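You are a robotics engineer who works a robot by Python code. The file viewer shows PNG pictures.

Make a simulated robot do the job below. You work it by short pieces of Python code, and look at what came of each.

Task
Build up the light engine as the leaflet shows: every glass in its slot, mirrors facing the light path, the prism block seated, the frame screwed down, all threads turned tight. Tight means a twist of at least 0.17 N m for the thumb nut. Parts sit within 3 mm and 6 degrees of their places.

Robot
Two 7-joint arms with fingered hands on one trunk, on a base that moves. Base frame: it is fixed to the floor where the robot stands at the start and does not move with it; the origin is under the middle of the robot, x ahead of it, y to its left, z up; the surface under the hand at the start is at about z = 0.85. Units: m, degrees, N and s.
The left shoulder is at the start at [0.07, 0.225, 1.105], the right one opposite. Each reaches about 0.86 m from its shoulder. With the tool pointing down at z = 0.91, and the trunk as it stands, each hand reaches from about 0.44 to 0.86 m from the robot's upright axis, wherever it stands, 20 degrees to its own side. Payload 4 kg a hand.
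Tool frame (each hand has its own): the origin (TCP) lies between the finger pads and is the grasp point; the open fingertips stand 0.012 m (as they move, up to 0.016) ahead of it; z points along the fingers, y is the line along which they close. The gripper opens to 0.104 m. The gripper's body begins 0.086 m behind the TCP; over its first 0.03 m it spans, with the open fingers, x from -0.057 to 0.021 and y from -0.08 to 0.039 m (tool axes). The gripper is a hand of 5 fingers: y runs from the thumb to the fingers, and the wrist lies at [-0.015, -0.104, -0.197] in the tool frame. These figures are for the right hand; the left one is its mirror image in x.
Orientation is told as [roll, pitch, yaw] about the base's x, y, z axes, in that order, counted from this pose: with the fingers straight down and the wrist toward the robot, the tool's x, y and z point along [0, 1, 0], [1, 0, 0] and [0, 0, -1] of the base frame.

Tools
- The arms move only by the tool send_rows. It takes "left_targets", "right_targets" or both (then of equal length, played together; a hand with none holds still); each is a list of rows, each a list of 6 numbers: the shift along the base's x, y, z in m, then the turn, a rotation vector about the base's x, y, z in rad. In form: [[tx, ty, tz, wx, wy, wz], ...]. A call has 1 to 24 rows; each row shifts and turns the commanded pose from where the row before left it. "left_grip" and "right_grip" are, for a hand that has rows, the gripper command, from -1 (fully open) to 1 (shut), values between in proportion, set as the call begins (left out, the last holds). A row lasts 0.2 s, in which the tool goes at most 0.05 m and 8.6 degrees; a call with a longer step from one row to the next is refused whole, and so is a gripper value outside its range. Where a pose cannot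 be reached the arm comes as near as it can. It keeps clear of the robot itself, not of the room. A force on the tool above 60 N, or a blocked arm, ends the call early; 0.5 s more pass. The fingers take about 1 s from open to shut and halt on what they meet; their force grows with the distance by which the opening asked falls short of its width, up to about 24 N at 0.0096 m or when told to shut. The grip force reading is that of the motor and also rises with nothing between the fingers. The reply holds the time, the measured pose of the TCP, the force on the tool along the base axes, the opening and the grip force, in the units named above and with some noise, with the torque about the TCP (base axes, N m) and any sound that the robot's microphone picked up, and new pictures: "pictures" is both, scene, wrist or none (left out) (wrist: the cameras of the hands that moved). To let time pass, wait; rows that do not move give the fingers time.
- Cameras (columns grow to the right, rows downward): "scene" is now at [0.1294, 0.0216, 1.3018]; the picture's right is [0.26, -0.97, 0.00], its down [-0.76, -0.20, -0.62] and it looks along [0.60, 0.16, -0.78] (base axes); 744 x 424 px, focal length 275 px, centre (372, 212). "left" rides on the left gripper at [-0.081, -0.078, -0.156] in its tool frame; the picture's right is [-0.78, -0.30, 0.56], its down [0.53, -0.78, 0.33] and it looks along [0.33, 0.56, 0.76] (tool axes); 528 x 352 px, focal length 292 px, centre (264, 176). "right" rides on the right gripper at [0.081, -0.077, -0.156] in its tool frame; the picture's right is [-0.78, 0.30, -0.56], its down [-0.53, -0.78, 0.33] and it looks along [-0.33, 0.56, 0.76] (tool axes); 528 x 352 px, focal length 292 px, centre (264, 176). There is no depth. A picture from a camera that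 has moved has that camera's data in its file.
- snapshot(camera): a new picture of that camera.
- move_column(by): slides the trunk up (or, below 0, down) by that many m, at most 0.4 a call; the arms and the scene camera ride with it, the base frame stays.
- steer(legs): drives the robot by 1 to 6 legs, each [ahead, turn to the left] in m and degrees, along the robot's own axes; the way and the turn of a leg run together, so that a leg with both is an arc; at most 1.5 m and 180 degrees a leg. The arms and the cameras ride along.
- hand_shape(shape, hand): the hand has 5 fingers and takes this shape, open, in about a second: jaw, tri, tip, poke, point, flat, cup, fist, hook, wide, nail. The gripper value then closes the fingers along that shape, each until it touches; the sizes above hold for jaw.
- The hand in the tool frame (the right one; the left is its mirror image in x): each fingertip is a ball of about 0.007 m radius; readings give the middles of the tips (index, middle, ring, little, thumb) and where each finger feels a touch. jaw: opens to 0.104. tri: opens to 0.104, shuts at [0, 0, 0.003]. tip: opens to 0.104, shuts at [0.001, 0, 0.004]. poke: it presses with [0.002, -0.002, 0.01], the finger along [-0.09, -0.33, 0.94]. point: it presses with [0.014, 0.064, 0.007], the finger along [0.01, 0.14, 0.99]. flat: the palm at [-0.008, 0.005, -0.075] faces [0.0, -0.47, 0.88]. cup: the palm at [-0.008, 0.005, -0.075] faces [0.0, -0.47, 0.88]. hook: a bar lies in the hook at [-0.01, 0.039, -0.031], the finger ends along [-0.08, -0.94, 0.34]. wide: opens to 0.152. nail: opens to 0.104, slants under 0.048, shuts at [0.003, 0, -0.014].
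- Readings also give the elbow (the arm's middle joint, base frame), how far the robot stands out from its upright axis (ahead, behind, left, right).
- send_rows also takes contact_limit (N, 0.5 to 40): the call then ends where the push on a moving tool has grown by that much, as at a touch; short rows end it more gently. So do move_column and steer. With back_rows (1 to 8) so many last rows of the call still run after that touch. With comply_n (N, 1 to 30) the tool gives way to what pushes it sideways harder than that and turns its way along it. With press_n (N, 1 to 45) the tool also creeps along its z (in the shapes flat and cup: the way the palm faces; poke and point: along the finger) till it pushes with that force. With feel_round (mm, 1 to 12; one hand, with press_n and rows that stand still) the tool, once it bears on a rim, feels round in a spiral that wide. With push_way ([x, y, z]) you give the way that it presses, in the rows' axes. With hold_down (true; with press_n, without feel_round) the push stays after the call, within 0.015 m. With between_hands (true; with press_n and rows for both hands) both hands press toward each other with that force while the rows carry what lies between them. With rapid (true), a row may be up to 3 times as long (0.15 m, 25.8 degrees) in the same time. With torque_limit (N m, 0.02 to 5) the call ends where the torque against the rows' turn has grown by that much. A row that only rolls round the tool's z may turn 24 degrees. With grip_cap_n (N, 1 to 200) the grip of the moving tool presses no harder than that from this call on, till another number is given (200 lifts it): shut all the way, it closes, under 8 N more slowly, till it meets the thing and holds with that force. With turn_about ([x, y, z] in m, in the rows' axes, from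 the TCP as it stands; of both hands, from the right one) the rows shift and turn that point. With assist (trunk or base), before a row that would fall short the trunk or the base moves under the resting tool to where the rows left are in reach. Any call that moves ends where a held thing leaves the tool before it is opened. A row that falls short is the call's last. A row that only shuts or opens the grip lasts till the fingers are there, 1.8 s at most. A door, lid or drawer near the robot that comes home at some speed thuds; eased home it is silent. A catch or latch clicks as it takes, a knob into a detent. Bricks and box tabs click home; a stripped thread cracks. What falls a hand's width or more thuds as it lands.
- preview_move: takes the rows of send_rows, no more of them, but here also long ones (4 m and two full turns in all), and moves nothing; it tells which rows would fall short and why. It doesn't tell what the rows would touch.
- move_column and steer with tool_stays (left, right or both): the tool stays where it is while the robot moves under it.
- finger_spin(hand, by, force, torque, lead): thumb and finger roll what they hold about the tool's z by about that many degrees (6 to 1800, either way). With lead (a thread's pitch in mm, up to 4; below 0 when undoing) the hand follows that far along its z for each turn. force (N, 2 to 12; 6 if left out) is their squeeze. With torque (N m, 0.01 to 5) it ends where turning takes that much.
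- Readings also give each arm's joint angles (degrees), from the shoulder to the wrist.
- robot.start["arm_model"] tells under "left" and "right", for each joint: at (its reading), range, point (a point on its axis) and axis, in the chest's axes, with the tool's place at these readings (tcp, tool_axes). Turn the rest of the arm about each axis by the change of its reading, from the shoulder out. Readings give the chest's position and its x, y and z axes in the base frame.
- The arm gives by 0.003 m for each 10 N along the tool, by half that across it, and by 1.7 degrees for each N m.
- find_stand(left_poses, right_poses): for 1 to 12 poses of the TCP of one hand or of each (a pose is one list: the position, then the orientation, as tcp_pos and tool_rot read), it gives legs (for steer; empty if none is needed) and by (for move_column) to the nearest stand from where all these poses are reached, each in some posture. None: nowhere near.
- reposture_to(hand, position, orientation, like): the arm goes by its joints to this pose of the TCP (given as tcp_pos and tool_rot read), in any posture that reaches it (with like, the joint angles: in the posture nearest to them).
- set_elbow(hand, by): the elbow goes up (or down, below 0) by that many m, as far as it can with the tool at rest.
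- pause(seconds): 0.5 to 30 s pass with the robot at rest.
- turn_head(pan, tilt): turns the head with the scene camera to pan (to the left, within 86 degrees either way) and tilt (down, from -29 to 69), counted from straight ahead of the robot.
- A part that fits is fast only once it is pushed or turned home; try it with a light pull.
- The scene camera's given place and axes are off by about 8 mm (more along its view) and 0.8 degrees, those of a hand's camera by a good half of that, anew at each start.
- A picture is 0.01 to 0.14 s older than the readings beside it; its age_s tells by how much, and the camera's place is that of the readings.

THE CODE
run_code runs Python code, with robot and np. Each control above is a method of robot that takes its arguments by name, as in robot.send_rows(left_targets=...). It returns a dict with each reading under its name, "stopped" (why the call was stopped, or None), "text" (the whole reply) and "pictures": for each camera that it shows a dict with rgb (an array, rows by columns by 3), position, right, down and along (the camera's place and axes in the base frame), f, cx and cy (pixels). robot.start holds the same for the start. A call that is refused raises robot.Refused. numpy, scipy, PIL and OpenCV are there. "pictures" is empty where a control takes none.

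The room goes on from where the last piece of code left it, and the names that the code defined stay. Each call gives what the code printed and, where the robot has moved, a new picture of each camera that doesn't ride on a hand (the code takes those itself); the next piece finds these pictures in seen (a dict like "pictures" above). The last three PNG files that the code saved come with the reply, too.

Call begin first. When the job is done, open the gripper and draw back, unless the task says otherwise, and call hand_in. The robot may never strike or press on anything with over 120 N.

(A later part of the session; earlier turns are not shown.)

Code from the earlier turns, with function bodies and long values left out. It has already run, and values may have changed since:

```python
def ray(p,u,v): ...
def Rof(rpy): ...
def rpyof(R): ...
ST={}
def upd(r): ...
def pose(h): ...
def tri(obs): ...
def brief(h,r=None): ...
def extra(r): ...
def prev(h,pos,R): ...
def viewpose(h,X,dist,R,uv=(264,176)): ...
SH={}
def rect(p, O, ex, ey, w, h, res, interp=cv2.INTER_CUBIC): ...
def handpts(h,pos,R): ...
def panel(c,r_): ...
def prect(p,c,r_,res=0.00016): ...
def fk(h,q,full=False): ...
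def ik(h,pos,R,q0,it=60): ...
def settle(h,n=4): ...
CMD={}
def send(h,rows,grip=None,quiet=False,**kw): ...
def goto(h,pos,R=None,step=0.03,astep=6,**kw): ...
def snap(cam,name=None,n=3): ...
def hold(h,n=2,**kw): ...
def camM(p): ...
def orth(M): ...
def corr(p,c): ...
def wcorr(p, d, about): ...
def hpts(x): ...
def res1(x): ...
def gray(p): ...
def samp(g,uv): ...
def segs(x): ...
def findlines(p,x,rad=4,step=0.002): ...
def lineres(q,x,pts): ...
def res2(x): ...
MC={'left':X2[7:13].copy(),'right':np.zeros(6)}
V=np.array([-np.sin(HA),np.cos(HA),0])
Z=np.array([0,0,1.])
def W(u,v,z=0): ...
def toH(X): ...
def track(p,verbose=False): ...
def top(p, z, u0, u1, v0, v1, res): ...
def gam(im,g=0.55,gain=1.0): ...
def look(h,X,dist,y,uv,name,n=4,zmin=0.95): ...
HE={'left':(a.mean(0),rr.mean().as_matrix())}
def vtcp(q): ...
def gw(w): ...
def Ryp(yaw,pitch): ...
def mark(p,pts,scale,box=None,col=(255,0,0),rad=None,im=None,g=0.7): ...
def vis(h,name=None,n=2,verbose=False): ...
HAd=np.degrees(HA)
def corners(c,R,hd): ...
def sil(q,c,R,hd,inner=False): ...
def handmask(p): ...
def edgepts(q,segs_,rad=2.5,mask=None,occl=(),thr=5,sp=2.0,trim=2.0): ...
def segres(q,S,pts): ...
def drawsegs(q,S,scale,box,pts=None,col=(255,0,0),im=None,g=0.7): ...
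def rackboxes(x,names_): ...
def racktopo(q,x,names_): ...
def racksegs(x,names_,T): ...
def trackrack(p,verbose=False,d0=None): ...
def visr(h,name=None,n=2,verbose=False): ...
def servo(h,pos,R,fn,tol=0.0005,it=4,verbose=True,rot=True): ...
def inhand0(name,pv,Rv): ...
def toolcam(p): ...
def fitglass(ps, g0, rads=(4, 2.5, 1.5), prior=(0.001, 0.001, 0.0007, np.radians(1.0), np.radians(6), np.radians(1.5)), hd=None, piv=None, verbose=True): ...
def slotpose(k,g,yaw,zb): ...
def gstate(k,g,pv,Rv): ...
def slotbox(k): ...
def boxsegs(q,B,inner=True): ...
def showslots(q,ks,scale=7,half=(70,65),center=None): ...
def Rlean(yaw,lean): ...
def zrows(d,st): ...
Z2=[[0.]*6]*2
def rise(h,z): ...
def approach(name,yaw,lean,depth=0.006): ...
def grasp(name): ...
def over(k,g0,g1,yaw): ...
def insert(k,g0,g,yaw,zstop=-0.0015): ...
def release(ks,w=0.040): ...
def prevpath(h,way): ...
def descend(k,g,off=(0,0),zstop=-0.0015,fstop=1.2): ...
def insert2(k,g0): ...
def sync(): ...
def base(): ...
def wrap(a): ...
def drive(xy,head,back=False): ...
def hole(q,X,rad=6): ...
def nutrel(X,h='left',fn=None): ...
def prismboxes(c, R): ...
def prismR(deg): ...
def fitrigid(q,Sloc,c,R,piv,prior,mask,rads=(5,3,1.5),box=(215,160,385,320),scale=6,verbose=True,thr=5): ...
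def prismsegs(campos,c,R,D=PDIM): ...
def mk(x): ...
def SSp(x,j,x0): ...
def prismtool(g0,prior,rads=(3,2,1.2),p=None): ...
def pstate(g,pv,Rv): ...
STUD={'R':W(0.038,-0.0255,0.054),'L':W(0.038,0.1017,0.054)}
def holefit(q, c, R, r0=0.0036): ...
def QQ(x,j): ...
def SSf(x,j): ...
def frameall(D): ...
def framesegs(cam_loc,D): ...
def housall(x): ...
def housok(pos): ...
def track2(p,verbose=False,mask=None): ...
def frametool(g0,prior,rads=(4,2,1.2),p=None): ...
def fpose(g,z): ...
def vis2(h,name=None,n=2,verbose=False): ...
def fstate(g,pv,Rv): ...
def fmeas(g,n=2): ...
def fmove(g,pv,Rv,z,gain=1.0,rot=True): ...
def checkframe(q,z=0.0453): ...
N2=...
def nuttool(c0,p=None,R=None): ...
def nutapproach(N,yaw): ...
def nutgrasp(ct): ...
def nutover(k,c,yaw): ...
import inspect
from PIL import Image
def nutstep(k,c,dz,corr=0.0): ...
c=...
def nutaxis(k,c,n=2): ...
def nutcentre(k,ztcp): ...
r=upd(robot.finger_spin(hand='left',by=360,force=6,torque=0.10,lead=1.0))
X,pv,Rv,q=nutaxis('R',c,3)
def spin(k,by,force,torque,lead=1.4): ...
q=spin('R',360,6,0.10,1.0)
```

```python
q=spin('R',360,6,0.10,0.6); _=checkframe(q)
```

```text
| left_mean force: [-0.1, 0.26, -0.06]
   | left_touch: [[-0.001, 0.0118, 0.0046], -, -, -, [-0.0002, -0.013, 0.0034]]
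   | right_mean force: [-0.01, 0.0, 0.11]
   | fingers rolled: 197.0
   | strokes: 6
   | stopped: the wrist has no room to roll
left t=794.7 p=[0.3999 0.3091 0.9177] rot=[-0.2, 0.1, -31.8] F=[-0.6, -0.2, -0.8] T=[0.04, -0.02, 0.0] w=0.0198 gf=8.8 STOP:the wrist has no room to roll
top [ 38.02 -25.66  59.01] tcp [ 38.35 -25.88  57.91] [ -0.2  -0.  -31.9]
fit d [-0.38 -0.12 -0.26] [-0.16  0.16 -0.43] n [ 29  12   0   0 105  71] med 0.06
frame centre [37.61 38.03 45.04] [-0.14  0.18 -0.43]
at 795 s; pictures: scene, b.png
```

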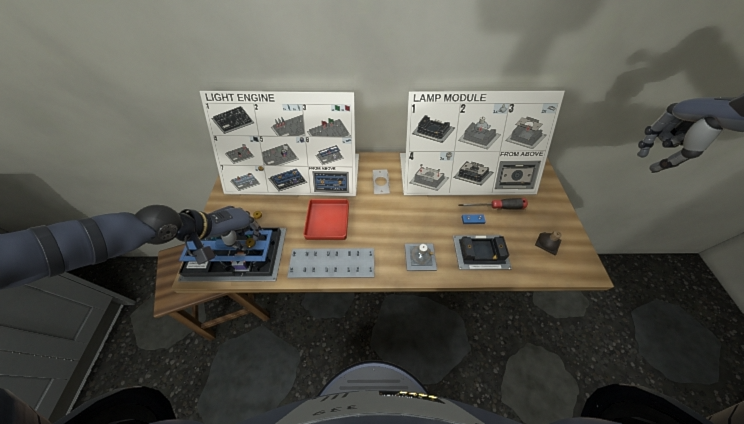

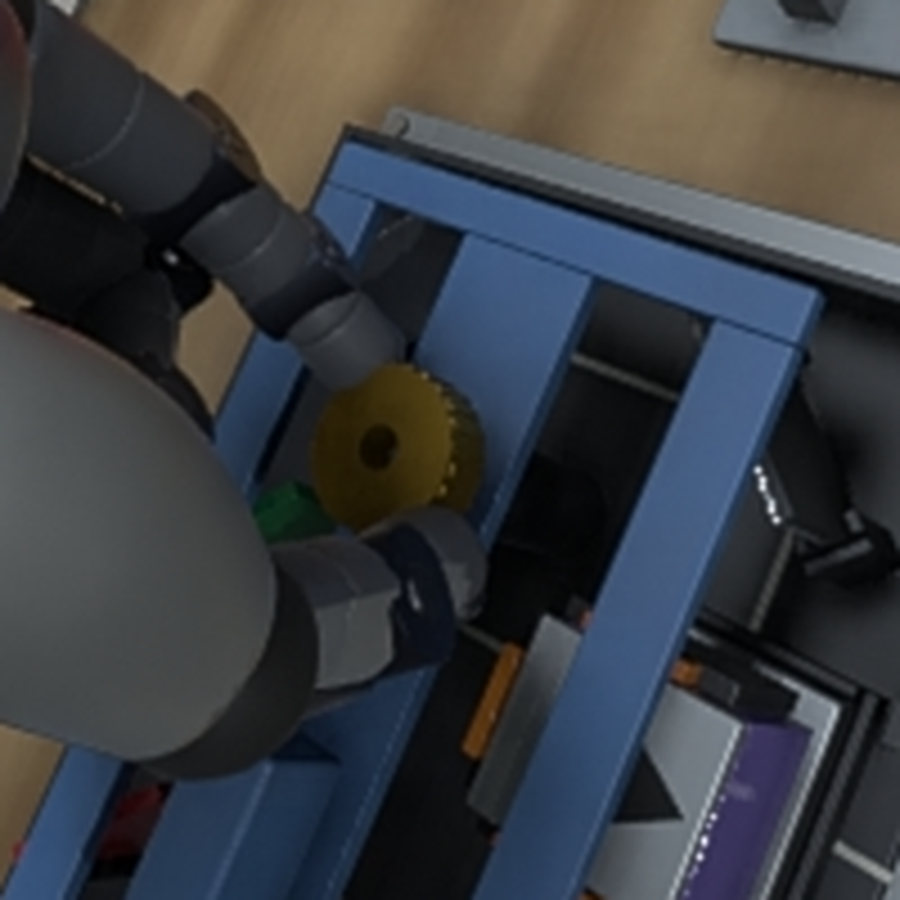

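```python
print(r['text'] if False else '')
r=send('left',[[0.]*6]*4,grip=gw(0.034),quiet=True); print(r['text'])
am=robot.start['arm_model']['left']
print({k:(v if k!='joints' else None) for k,v in am.items()} if isinstance(am,dict) else am)
try:
    for j in am['joints']: print(j)
except Exception as e: print(e)
```

```text
time: 796.5
left_tcp_pos: [0.3998, 0.3089, 0.9178]
left_tool_rot: [-0.2, 0.0, -31.9]
left_ft_force: [-0.5, -0.7, 0.8]
left_mean force: [0.04, 0.36, -0.05]
left_wrist_torque: [-0.04, -0.02, -0.03]
left_grip_width: 0.034
left_finger_force: 0.1
left_shape: tip
left_fingertips: [[0.0005, 0.0232, 0.0039], [0.009, -0.0043, -0.0483], [0.0244, -0.0077, -0.0549], [0.0367, -0.0083, -0.0618], [-0.0007, -0.0254, 0.0025]]
left_joint angles: [65.7, 71.8, -103.8, 101.9, 79.3, -19.3, -9.1]
left_elbow: [0.0872, 0.4817, 1.2936]
right_tcp_pos: [0.5172, -0.4792, 1.2009]
right_tool_rot: [-0.2, 0.4, 10.0]
right_ft_force: [0.3, -0.6, 0.2]
right_mean force: [-0.01, -0.01, -0.09]
right_wrist_torque: [0.03, 0.0, -0.01]
right_grip_width: 0.0207
right_finger_force: 0.1
right_shape: tip
right_fingertips: [[-0.0004, 0.0164, 0.0041], [-0.0077, -0.0041, -0.0476], [-0.0252, -0.0073, -0.0561], [-0.0373, -0.0077, -0.0621], [0.0004, -0.0173, 0.0032]]
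right_joint angles: [72.3, 94.6, -64.1, 108.7, 85.3, -61.8, 14.3]
right_elbow: [0.1266, -0.6128, 1.3567]
left joints allow a turn about the tool's z of: [0.0, 0.0]
trunk travel left (down, up): [-0.839, 0.101]
robot x, y, heading: [-0.0162, -0.0707, 7.8]
stands out: [0.522, 0.27, 0.601, 0.615]
chest position: [-0.0156, -0.0707, 1.3478]
chest axes: [[0.9901, 0.1406, -0.0001], [-0.1406, 0.9901, 0.0], [0.0001, 0.0, 1.0]]
head pan, tilt: [0.0, 55.0]
{'at': [92.9, 54.79, -36.95, 97.52, 72.57, -115.17, 29.77], 'range': [[-66.0, 170.0], [-23.0, 147.0], [-147.0, 147.0], [2.0, 144.0], [-164.0, 164.0], [-115.0, 115.0], [-172.0, 172.0]], 'point': [[0.0698, 0.1549, 0.0001], [0.0698, 0.2249, 0.0001], [0.1268, 0.3057, 0.003], [0.2688, 0.4876, 0.0263], [0.3182, 0.4581, 0.1096], [0.3963, 0.3631, 0.2808], [0.4294, 0.3632, 0.2369]], 'axis': [[0.0, -1.0, -0.0001], [-0.0508, -0.0001, 0.9987], [-0.5758, -0.8171, -0.0294], [0.6827, -0.4606, -0.5673], [-0.3707, 0.4507, -0.8121], [-0.3964, -0.8675, -0.3005], [-0.6025, -0.0012, 0.7981]], 'slides': [False, False, False, False, False, False, False], 'tcp': [0.5009, 0.3484, 0.0836], 'tool_axes': [[0.0002, 1.0, 0.0016], [1.0, -0.0002, 0.0009], [0.0009, 0.0016, -1.0]]}
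'joints'
at 797 s; pictures: scene
```

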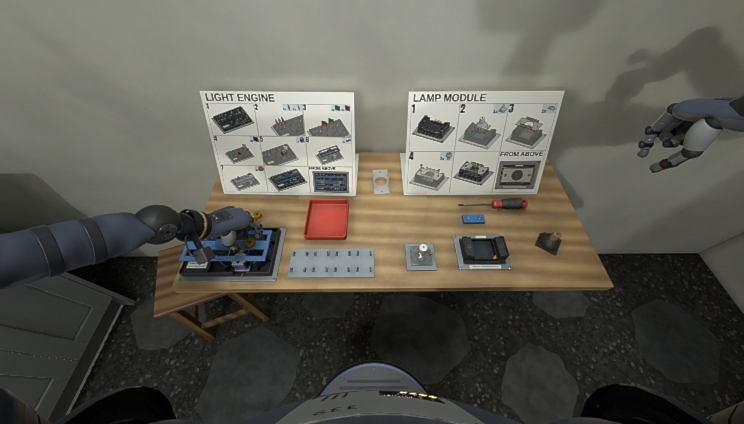

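```python
for s in (-1,1):
    r=robot.preview_move(left_targets=[[0,0,0,0,0,s*np.radians(8)]]*8); print(s,r['text'][:600]); print()
```

```text
-1 every row is in reach
left fingertips at the last pose, as now bent (base frame): [[0.397, 0.285, 0.914], [0.409, 0.312, 0.966], [0.425, 0.314, 0.974], [0.436, 0.314, 0.98], [0.402, 0.334, 0.915]]

1 every row is in reach
left fingertips at the last pose, as now bent (base frame): [[0.42, 0.322, 0.914], [0.391, 0.315, 0.966], [0.38, 0.327, 0.974], [0.374, 0.336, 0.98], [0.378, 0.296, 0.915]]
at 797 s; pictures: scene
```

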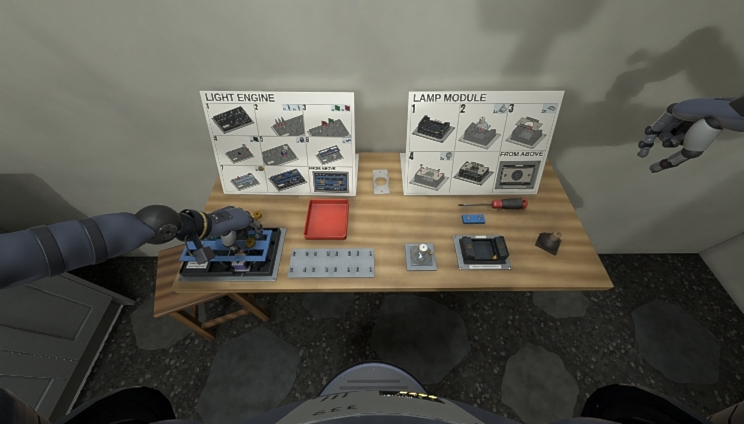

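```python
send('left',zrows(0.02,0.005)+zrows(0.04,0.015),quiet=True,contact_limit=4)
ct,q=nutapproach(N2,HAd-40)
p=snap('left'); Image.fromarray(p['rgb'].astype(np.uint8)).resize((1056,704),Image.LANCZOS).save('b.png')
```

```text
track2 lines 5 edges [74 10] d [-0.77  0.87  0.17] [-0.01 -0.    0.03] med 0.08
nut [160.4663   2.4672   6.2   ] tcp [159.3283   2.7057  27.0663]
track2 lines 6 edges [81  9] d [ 1.51 -0.68 -0.42] [ 0.01  0.   -0.02] med 0.04
nut top in tool [-1.0487  0.1447 -1.4071] 0.004792285347134273 0.004970519218771119 None
track2 lines 5 edges [80 11] d [-0.66  0.84 -0.  ] [ 0.01  0.   -0.02] med 0.06
nut top in tool [-0.2953 -0.6966 -1.2879] 0.004914938538017277 0.004170519218771096 None
track2 lines 5 edges [81 10] d [ 0.27  0.9  -0.5 ] [ 0.01 -0.   -0.02] med 0.06
nut top in tool [ 0.3764  0.0942 -1.1747] 0.005024849037668533 0.004470519218771174 None
at 807 s; pictures: scene, b.png
```

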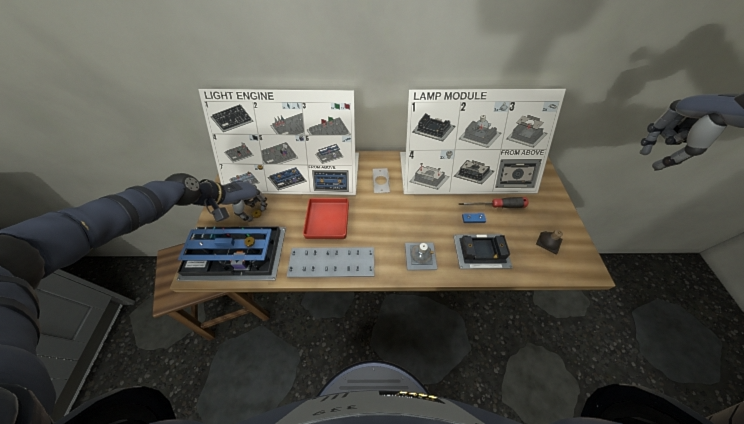

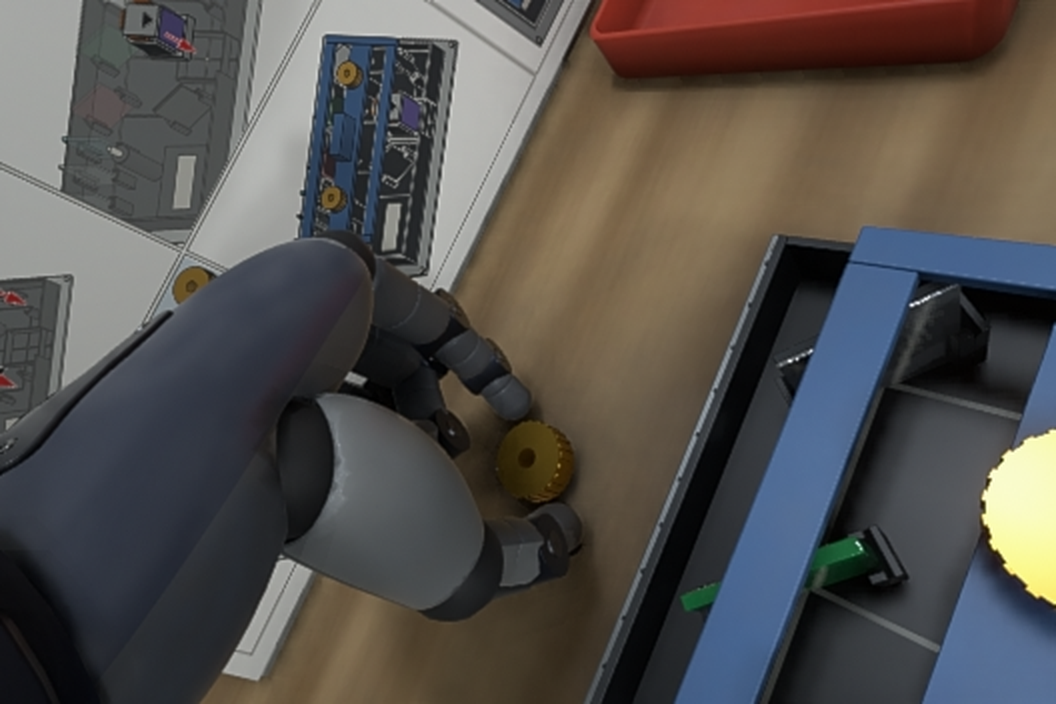

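```python
c,im=nutgrasp(ct)
c,q,im=nutover('L',c,HAd-40)
im.save('a.png'); Image.fromarray(SH['NP']['rgb'].astype(np.uint8)).resize((1056,704),Image.LANCZOS).save('b.png'); print(ST['left_joint angles'],ST['left_grip_width'])
```

```text
0.0225 [[-0.0005, 0.0121, 0.0025], None, None, None, [-0.0015, -0.012, 0.0033]] [0.02, -0.05, 0.01]
gripped [ 0.1911  0.3979 -1.1747] 6.405234775968242
0.0224 [[-0.001, 0.0123, 0.0034], None, None, None, [-0.0017, -0.0122, 0.0032]]
lifted [ 0.132   0.4497 -1.1747] 6.415796859509554
3 every row is in reach
left fingertips at the last pose, as now bent (base frame): [[0.395, 0.428, 0.918], [0.383, 0.445, 0.98], [0.39, 0.462, 0.987], [0.396, 0.471, 0.992], [0.366, 0.447, 0.918]]
track2 lines 18 edges [ 13 104   0  22] d [-0.06 -0.03  0.85] [-0.01  0.01 -0.15] med 0.12
[-0.1   0.86  9.66] [ 0.17  0.45 -1.17] [ -0.1  -0.4 -32. ]
[0.46 0.99 1.86] [ 0.15  0.46 -1.17] [ -0.1  -0.3 -32. ]
[-0.65 -0.39  3.08] [ 0.15  0.46 -1.17] [ -0.1  -0.3 -32. ]
[ 0.34 -0.25  2.79] [ 0.16  0.45 -1.17] [ -0.1  -0.2 -32. ]
[61.5, 79.9, -95.9, 87.5, 126.1, -28.8, -62.0] 0.0224
at 819 s; pictures: scene, a.png, b.png
```

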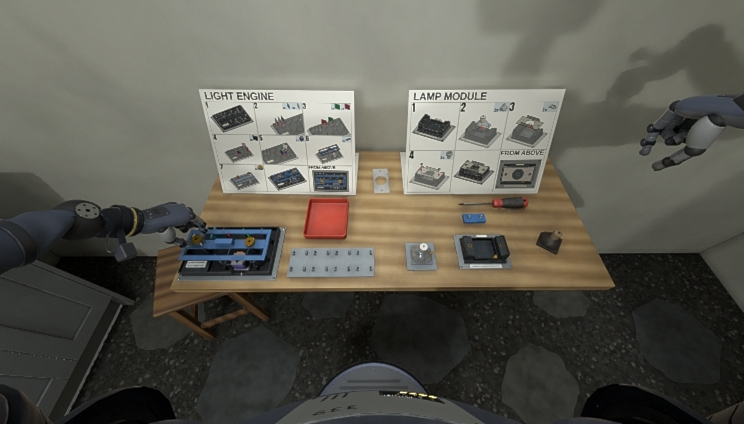

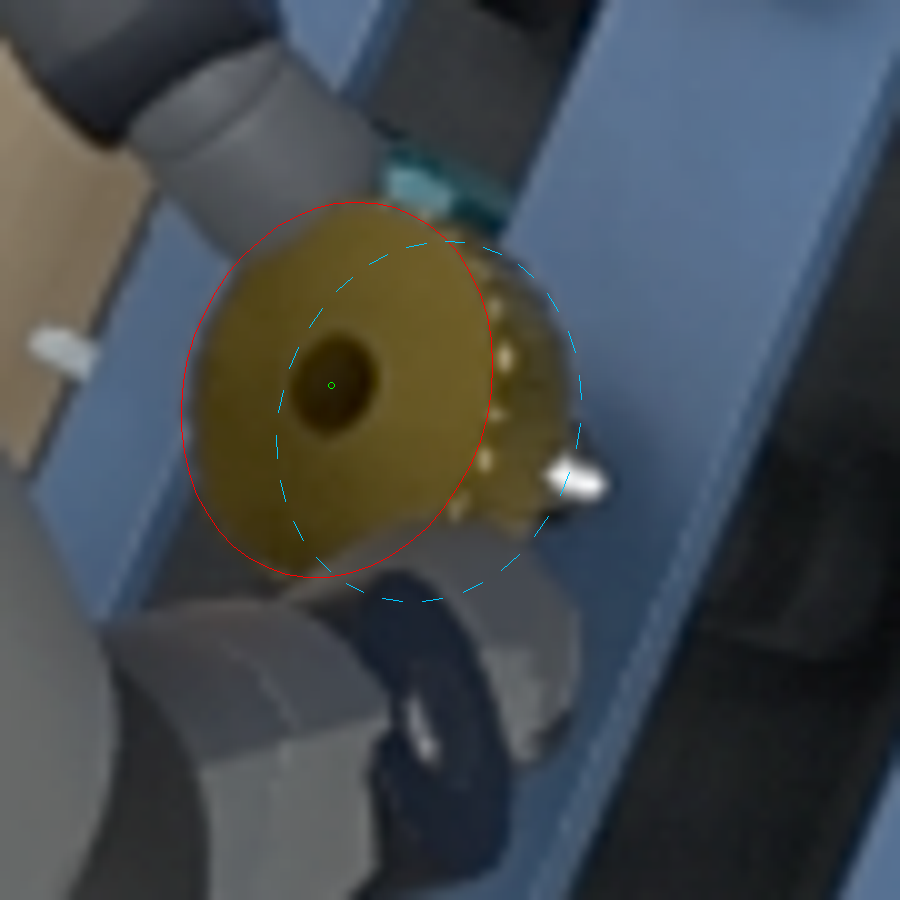

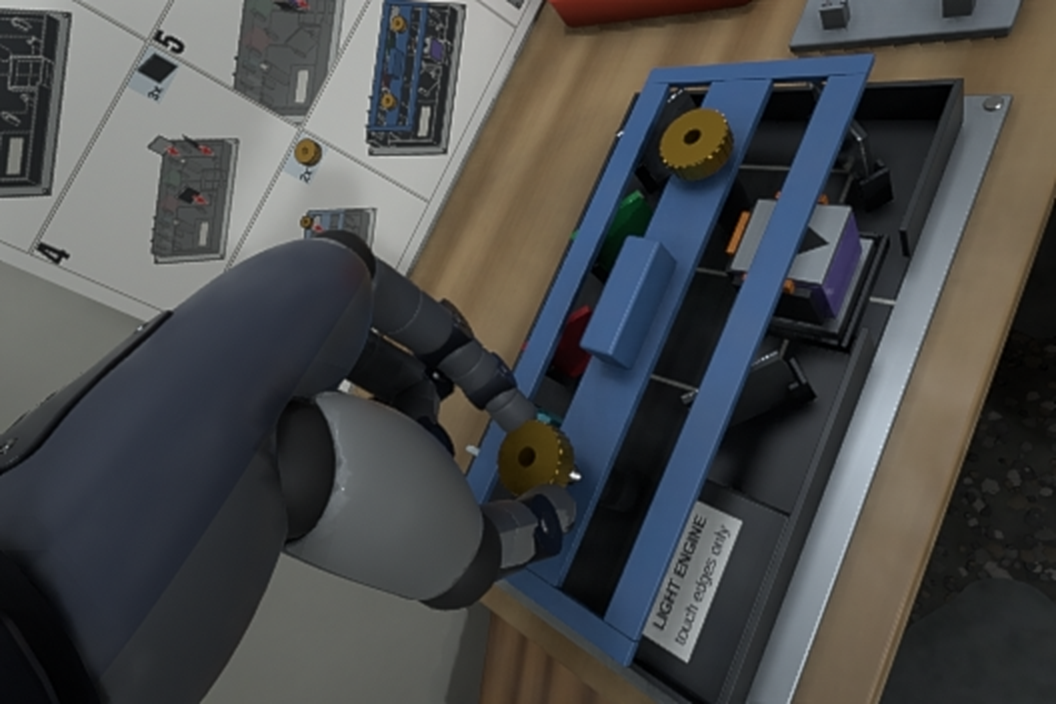

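```python
for i in range(14):
    r=send('left',[[0,0,-0.001,0,0,0]]+Z2+Z2[:1],quiet=True,contact_limit=5)
    X,pv,Rv,q=nutaxis('L',c); F=np.array(ST['left_mean force'])
    print('top',(toH(X)*1000).round(2),'tcp',(toH(pv)*1000).round(2),F,ST['left_grip_width'],r['stopped'])
    if F[2]>1.0 or np.linalg.norm(F)>2.5 or toH(pv)[2]<0.0603: break
Image.fromarray(SH['NP']['rgb'].astype(np.uint8)).crop((180,130,380,330)).resize((900,900),Image.LANCZOS).save('b.png')
```

```text
top [ 38.02 101.46  72.98] tcp [ 38.16 101.67  71.17] [ 0.28  0.04 -0.41] 0.0224 None
top [ 38.   101.75  71.54] tcp [ 38.32 101.97  69.47] [-0.08 -0.14 -0.43] 0.0224 None
top [ 37.91 102.68  70.35] tcp [ 38.27 102.9   68.22] [-0.17  0.02 -0.48] 0.0224 None
top [ 38.01 101.63  70.03] tcp [ 38.49 101.88  67.76] [-0.26  0.36 -0.24] 0.0224 None
top [ 37.98 101.87  68.84] tcp [ 37.54 102.01  67.81] [-0.12  0.06 -0.46] 0.0224 None
top [ 37.99 101.81  67.68] tcp [ 37.98 102.02  66.07] [-0.19  0.05 -0.34] 0.0224 None
top [ 37.98 101.88  66.9 ] tcp [ 38.02 102.1   65.22] [ 0.04  0.1  -0.29] 0.0224 None
top [ 37.99 101.81  66.09] tcp [ 38.26 102.05  64.09] [ 0.    0.46 -0.53] 0.0224 None
top [ 37.99 101.85  65.86] tcp [ 38.11 102.09  64.07] [-0.07  0.16 -0.61] 0.0224 None
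top [ 37.99 101.83  63.84] tcp [ 37.52 102.11  62.66] [ 0.35 -0.31 -0.41] 0.0224 None
top [ 38.   101.74  62.93] tcp [ 37.82 102.02  61.27] [ 0.55  0.29 -0.71] 0.0224 None
top [ 37.99 101.77  62.92] tcp [ 37.89 102.06  61.14] [-0.03  0.08 -0.53] 0.0224 None
top [ 37.99 101.82  62.8 ] tcp [ 37.92 102.09  60.68] [-0.1   0.43  1.5 ] 0.0225 None
at 832 s; pictures: scene, b.png
```

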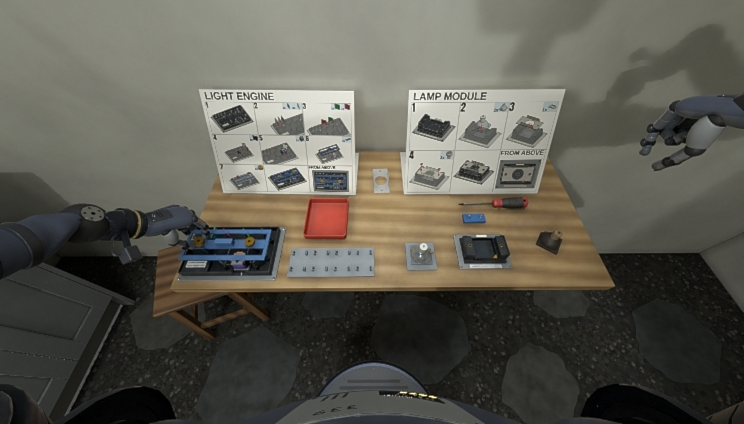

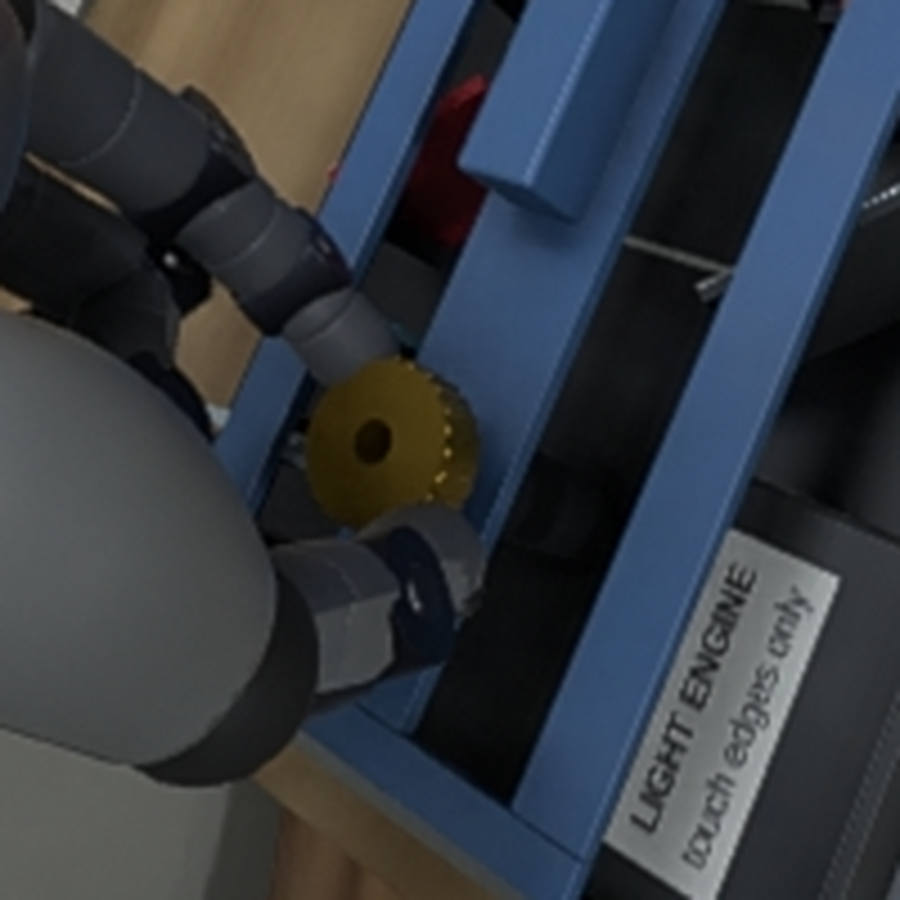

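```python
q=spin('L',360,6,0.10,1.0)
if toH(vtcp(q)[0])[2]<0.0588: nutcentre('L',0.0598)
q=spin('L',360,6,0.10,0.8)
```

```text
| fingers rolled: 357.0
   | strokes: 11
left t=854.0 p=[0.3804 0.4376 0.919 ] rot=[0.0, -0.2, -31.8] F=[0.6, 0.8, -0.8] T=[0.03, -0.04, -0.02] w=0.0332 gf=0.1
top [ 38.   101.74  61.42] tcp [ 38.26 102.36  58.69] [ -0.   -0.2 -32. ]
tcp [ 38.96 100.42  56.56] [-0.11, 0.18, 0.24] [[-0.0001, 0.0115, 0.0039], None, None, None, [-0.0006, -0.0124, 0.0029]]
   | left_mean force: [-1.14, 0.81, 0.43]
   | right_mean force: [0.05, 0.28, -0.09]
   | fingers rolled: 359.0
   | strokes: 11
left t=879.6 p=[0.382  0.4353 0.9205] rot=[0.1, -0.2, -31.8] F=[-0.4, 1.1, 0.3] T=[0.0, -0.02, 0.01] w=0.0276 gf=0.1
top [ 38.06 101.14  57.56] tcp [ 39.04 100.85  56.26] [  0.   -0.1 -32. ]
at 880 s; pictures: scene, b.png
```

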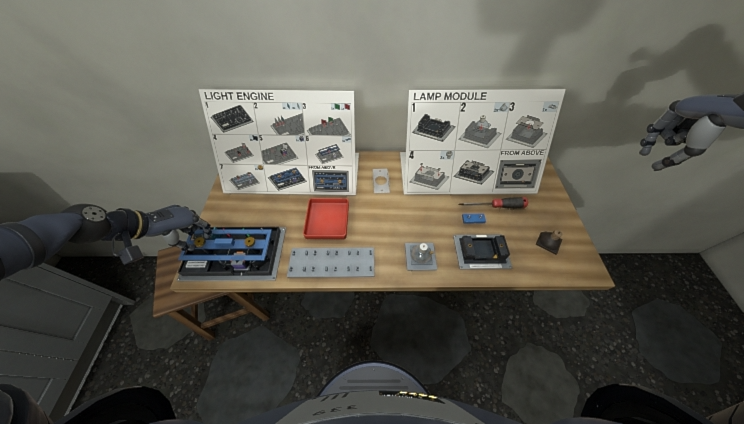

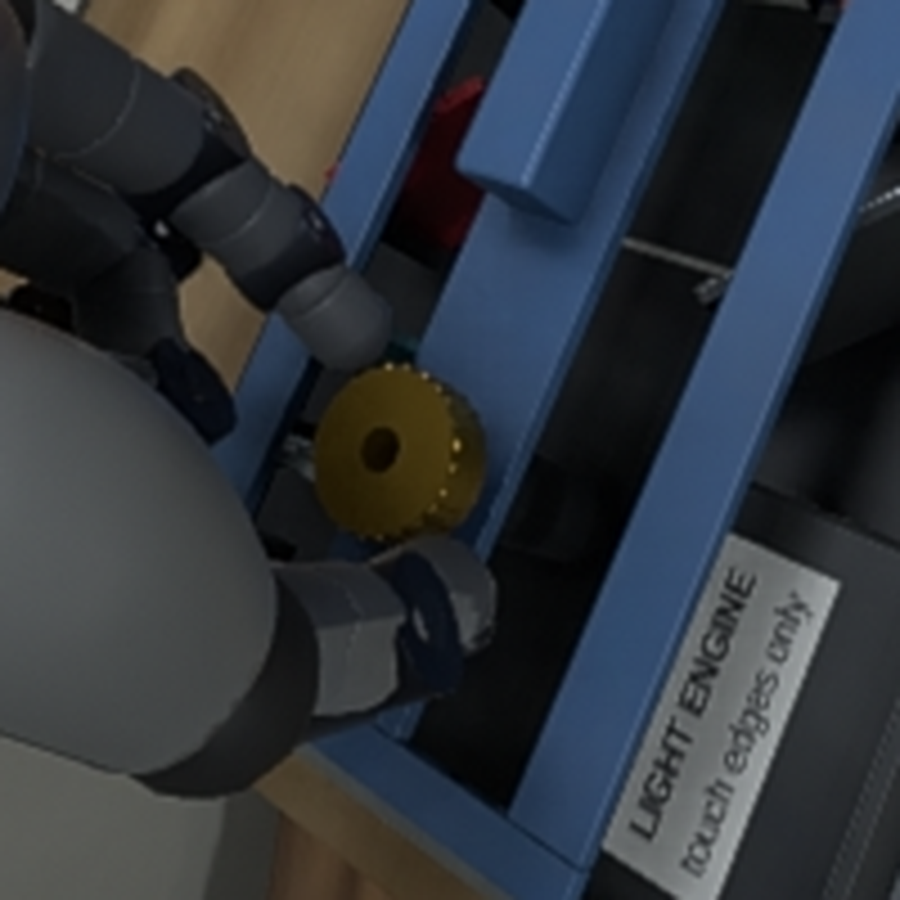

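```python
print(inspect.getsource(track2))
for i in range(3):
    hold('left')
    q,pv,Rv=vis2('left','NP',3,True); print(toH(pv)*1000,toH(ST['left_tcp_pos'])*1000)
```

```text
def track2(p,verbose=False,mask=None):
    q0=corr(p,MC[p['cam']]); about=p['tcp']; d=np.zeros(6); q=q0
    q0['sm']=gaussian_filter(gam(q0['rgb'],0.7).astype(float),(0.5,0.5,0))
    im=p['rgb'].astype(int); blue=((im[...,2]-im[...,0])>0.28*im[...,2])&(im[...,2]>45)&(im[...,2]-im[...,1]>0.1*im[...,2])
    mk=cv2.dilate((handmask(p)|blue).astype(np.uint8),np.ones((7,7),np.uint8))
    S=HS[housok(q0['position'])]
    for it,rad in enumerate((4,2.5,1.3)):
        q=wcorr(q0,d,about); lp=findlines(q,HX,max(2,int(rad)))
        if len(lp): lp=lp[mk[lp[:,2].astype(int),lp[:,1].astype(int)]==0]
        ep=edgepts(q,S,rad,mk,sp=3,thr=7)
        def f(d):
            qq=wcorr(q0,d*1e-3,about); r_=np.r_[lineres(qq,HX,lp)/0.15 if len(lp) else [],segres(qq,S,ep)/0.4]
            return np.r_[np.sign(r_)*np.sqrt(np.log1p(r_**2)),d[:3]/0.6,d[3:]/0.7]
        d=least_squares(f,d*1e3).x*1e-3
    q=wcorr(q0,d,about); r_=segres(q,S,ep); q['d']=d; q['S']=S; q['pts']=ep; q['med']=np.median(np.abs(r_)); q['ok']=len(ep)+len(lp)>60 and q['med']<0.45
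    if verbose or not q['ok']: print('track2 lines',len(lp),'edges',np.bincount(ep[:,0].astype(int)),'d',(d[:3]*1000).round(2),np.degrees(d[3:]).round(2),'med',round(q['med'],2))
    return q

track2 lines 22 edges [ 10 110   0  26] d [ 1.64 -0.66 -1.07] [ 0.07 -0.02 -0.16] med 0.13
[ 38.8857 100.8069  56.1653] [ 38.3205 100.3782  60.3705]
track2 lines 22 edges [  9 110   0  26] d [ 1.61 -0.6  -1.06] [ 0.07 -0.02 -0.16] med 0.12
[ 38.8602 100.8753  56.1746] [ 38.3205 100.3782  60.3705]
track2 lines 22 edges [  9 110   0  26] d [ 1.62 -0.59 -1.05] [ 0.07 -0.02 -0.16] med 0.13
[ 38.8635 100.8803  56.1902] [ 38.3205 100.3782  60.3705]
at 881 s; pictures: scene
```

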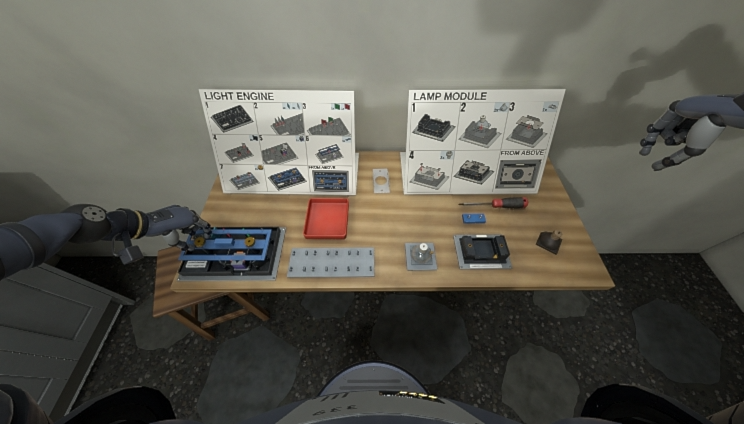

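```python
p=SH['NP']; print(toH(p['tcp'])*1000, toH(CMD['left'][0])*1000, ST['left_tcp_pos'], p['position'])
```

```text
[ 38.3205 100.3782  60.3705] [ 38.4196 100.3642  60.4705] [0.3819, 0.4353, 0.9204] [0.2721 0.4091 1.0744]
at 881 s; pictures: none, as the robot has not moved
```

```python
print(HE['left'][0],MC['left'])
for i in range(3):
    r=upd(robot.send_rows(left_targets=[[0.]*6]*2,pictures='wrist')); p=r['pictures']['left']; t,R=pose('left')
    s=robot.snapshot(camera='left'); p2=s['pictures']['left']
    print(t,R.T@(np.array(p['position'])-t),p['position'],p2['position'],s.get('left_tcp_pos'),ST['left_mean force'],r.get('left_touch'),ST['chest position'])
q,pv,Rv=vis2('left','NP',3,True); im=checkframe(q); im.save('a.png')
```

```text
[-0.0807 -0.0775 -0.1572] [ 0.0019  0.0013  0.0026  0.0018 -0.0009  0.0027]
[0.3819 0.4353 0.9204] [-0.0801 -0.079  -0.1543] [0.2721 0.4091 1.0744] [0.2721 0.4091 1.0744] None [-0.24, 0.06, -0.15] None [-0.0163, -0.0709, 1.3431]
[0.3819 0.4353 0.9204] [-0.0801 -0.079  -0.1543] [0.2721 0.4091 1.0744] [0.2721 0.4091 1.0744] None [0.11, 0.07, -0.18] None [-0.0163, -0.0709, 1.3431]
[0.3819 0.4353 0.9204] [-0.0801 -0.079  -0.1543] [0.2721 0.4091 1.0744] [0.2721 0.4091 1.0744] None [-0.01, 0.13, -0.32] None [-0.0163, -0.0709, 1.3431]
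track2 lines 22 edges [  8 110   0  26] d [ 1.64 -0.62 -1.09] [ 0.07 -0.02 -0.16] med 0.13
fit d [-0.91 -0.44 -1.07] [-0.5  -0.11 -0.73] n [ 96  36  11  37 208  30] med 0.08
frame centre [37.04 37.8  44.23] [-0.51 -0.04 -0.73]
at 883 s; pictures: scene, a.png
```

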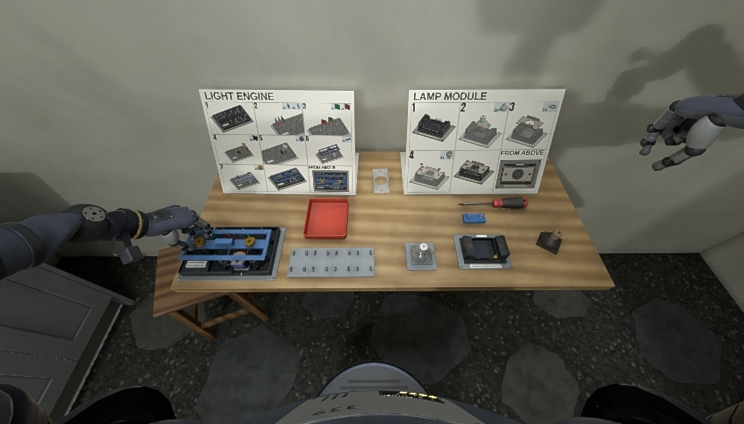

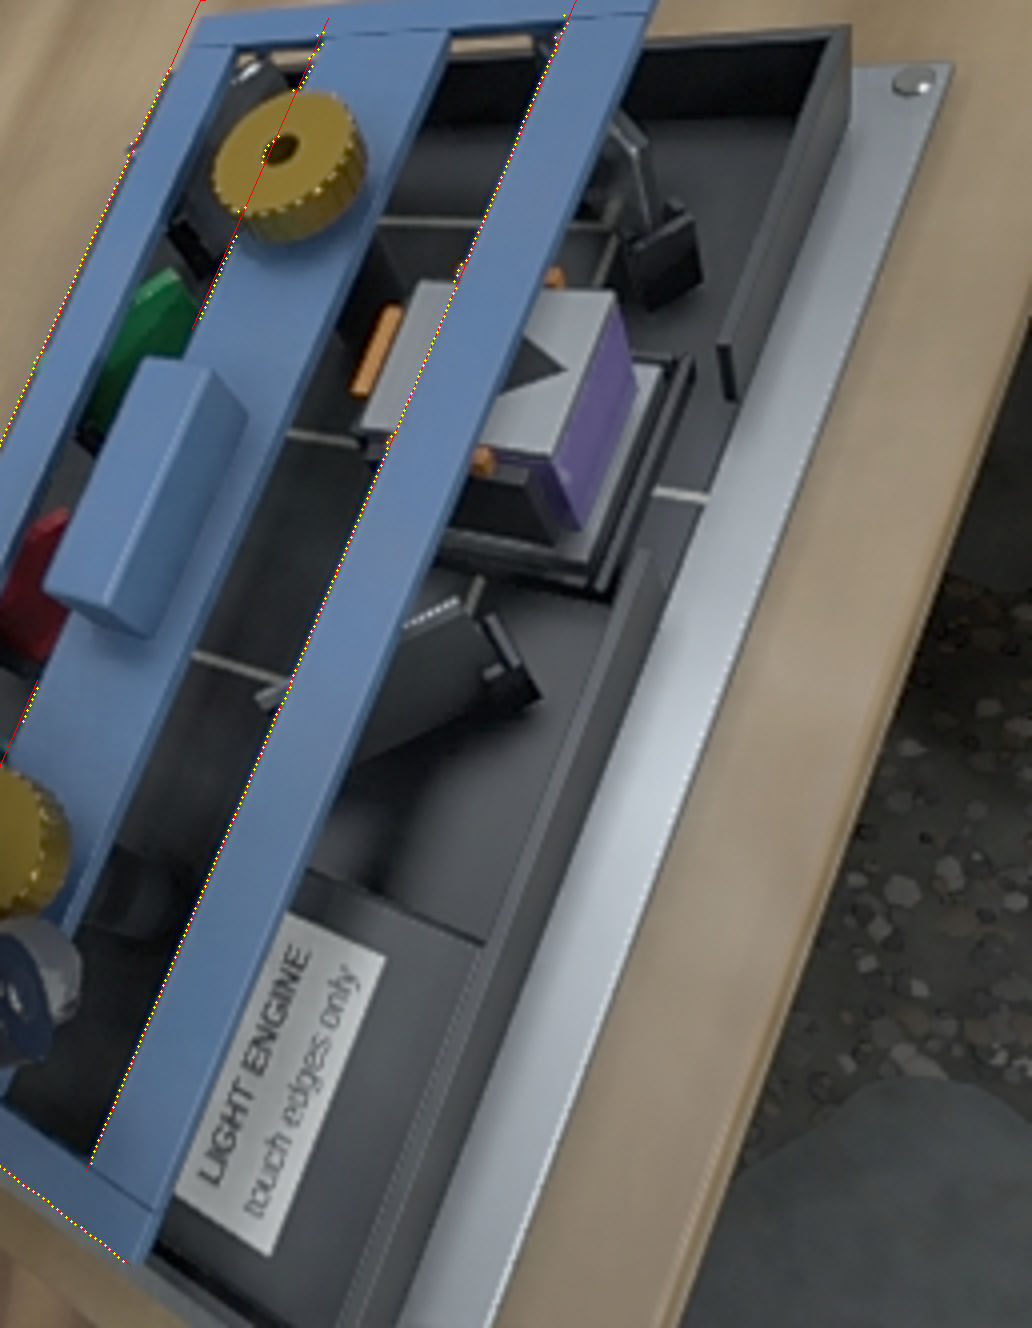

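```python
q=spin('L',420,6,0.10,0.8); _=checkframe(q)
```

```text
| left_mean force: [-0.88, 0.55, -0.01]
   | right_mean force: [0.02, 0.08, -0.04]
   | fingers rolled: 420.0
   | strokes: 11
left t=924.3 p=[0.374  0.4379 0.9179] rot=[-0.5, -0.2, -80.8] F=[0.1, -0.2, 0.0] T=[-0.01, 0.0, -0.07] w=0.0309 gf=0.0
top [ 37.88 101.57  58.35] tcp [ 30.79 104.55  57.54] [ -0.5  -0.2 -80.9]
fit d [ 0.38 -0.72 -2.49] [-0.67 -0.24 -0.71] n [  8  19   7   0  19 141  53] med 0.1
frame centre [38.28 37.34 42.81] [-0.7  -0.14 -0.71]
at 924 s; pictures: scene, b.png
```

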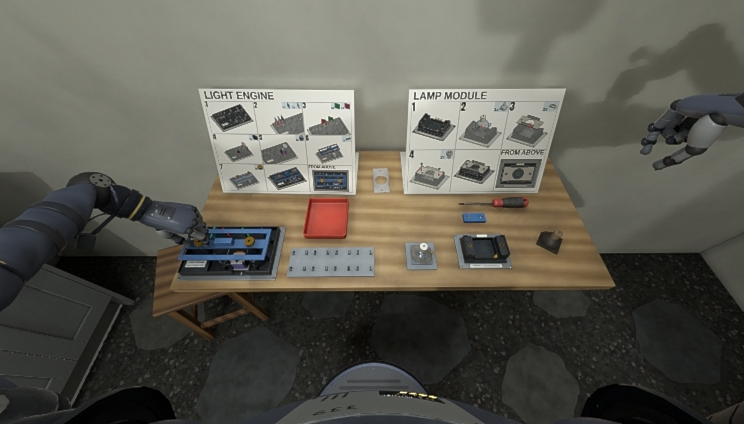

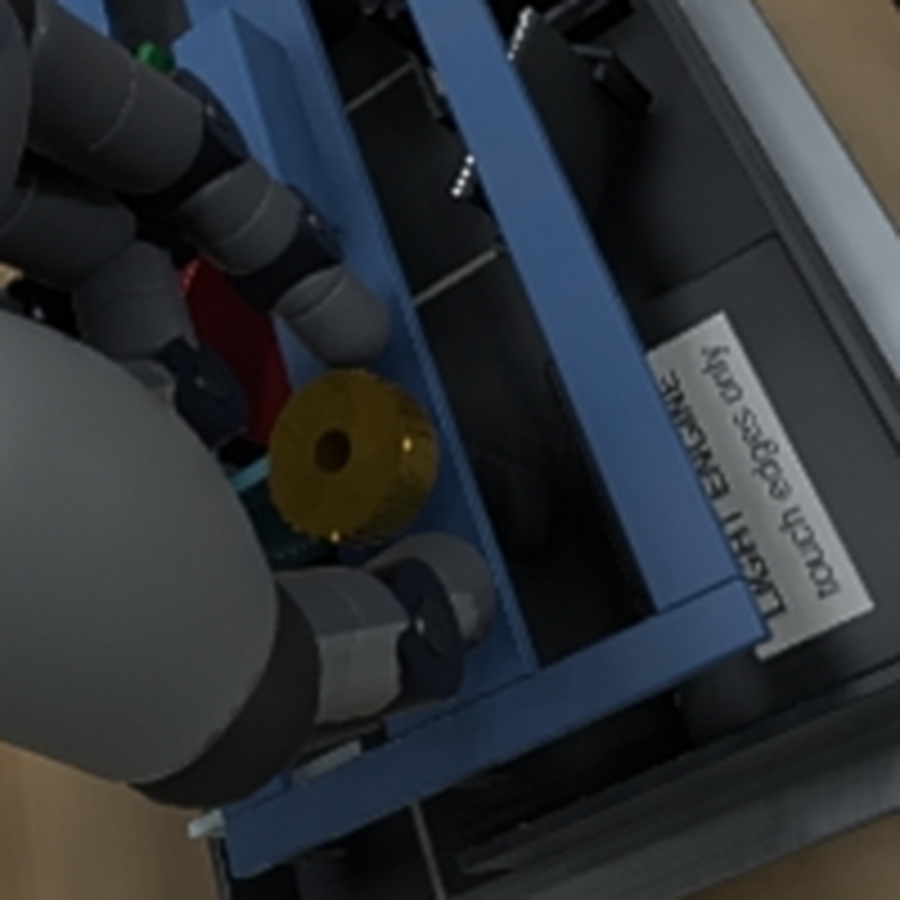

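```python
sync()
r=send('left',[[0.]*6]*3,grip=gw(0.036),quiet=True)
send('left',zrows(0.02,0.005)+zrows(0.05,0.015),quiet=True,contact_limit=4)
p=look('left',W(0.04,0.03,0.03),0.28,-55,(400,190),'O4'); q=track2(p,True); im=checkframe(q); im.save('a.png')
for k in 'RL':
    uv=hole(q,STUD[k]+[0,0,0.005]); o,d=ray(q,*uv); t=np.linalg.lstsq(np.c_[d,-Z],STUD[k]-o,rcond=None)[0]; print(k,toH(o+d*t[0])*1000)
```

```text
track2 lines 11 edges [43  0 74 11 17 31] d [ 0.97 -0.07  1.15] [-0.04  0.01 -0.02] med 0.06
fit d [-0.68  0.86  0.87] [ 0.15  0.3  -0.28] n [156  29  47  54 175  68] med 0.13
frame centre [37.45 39.05 46.17] [ 0.19  0.28 -0.28]
R [ 37.7224 -25.5784  59.826 ]
L [ 37.9904 101.6755  64.4249]
at 931 s; pictures: scene, a.png
```

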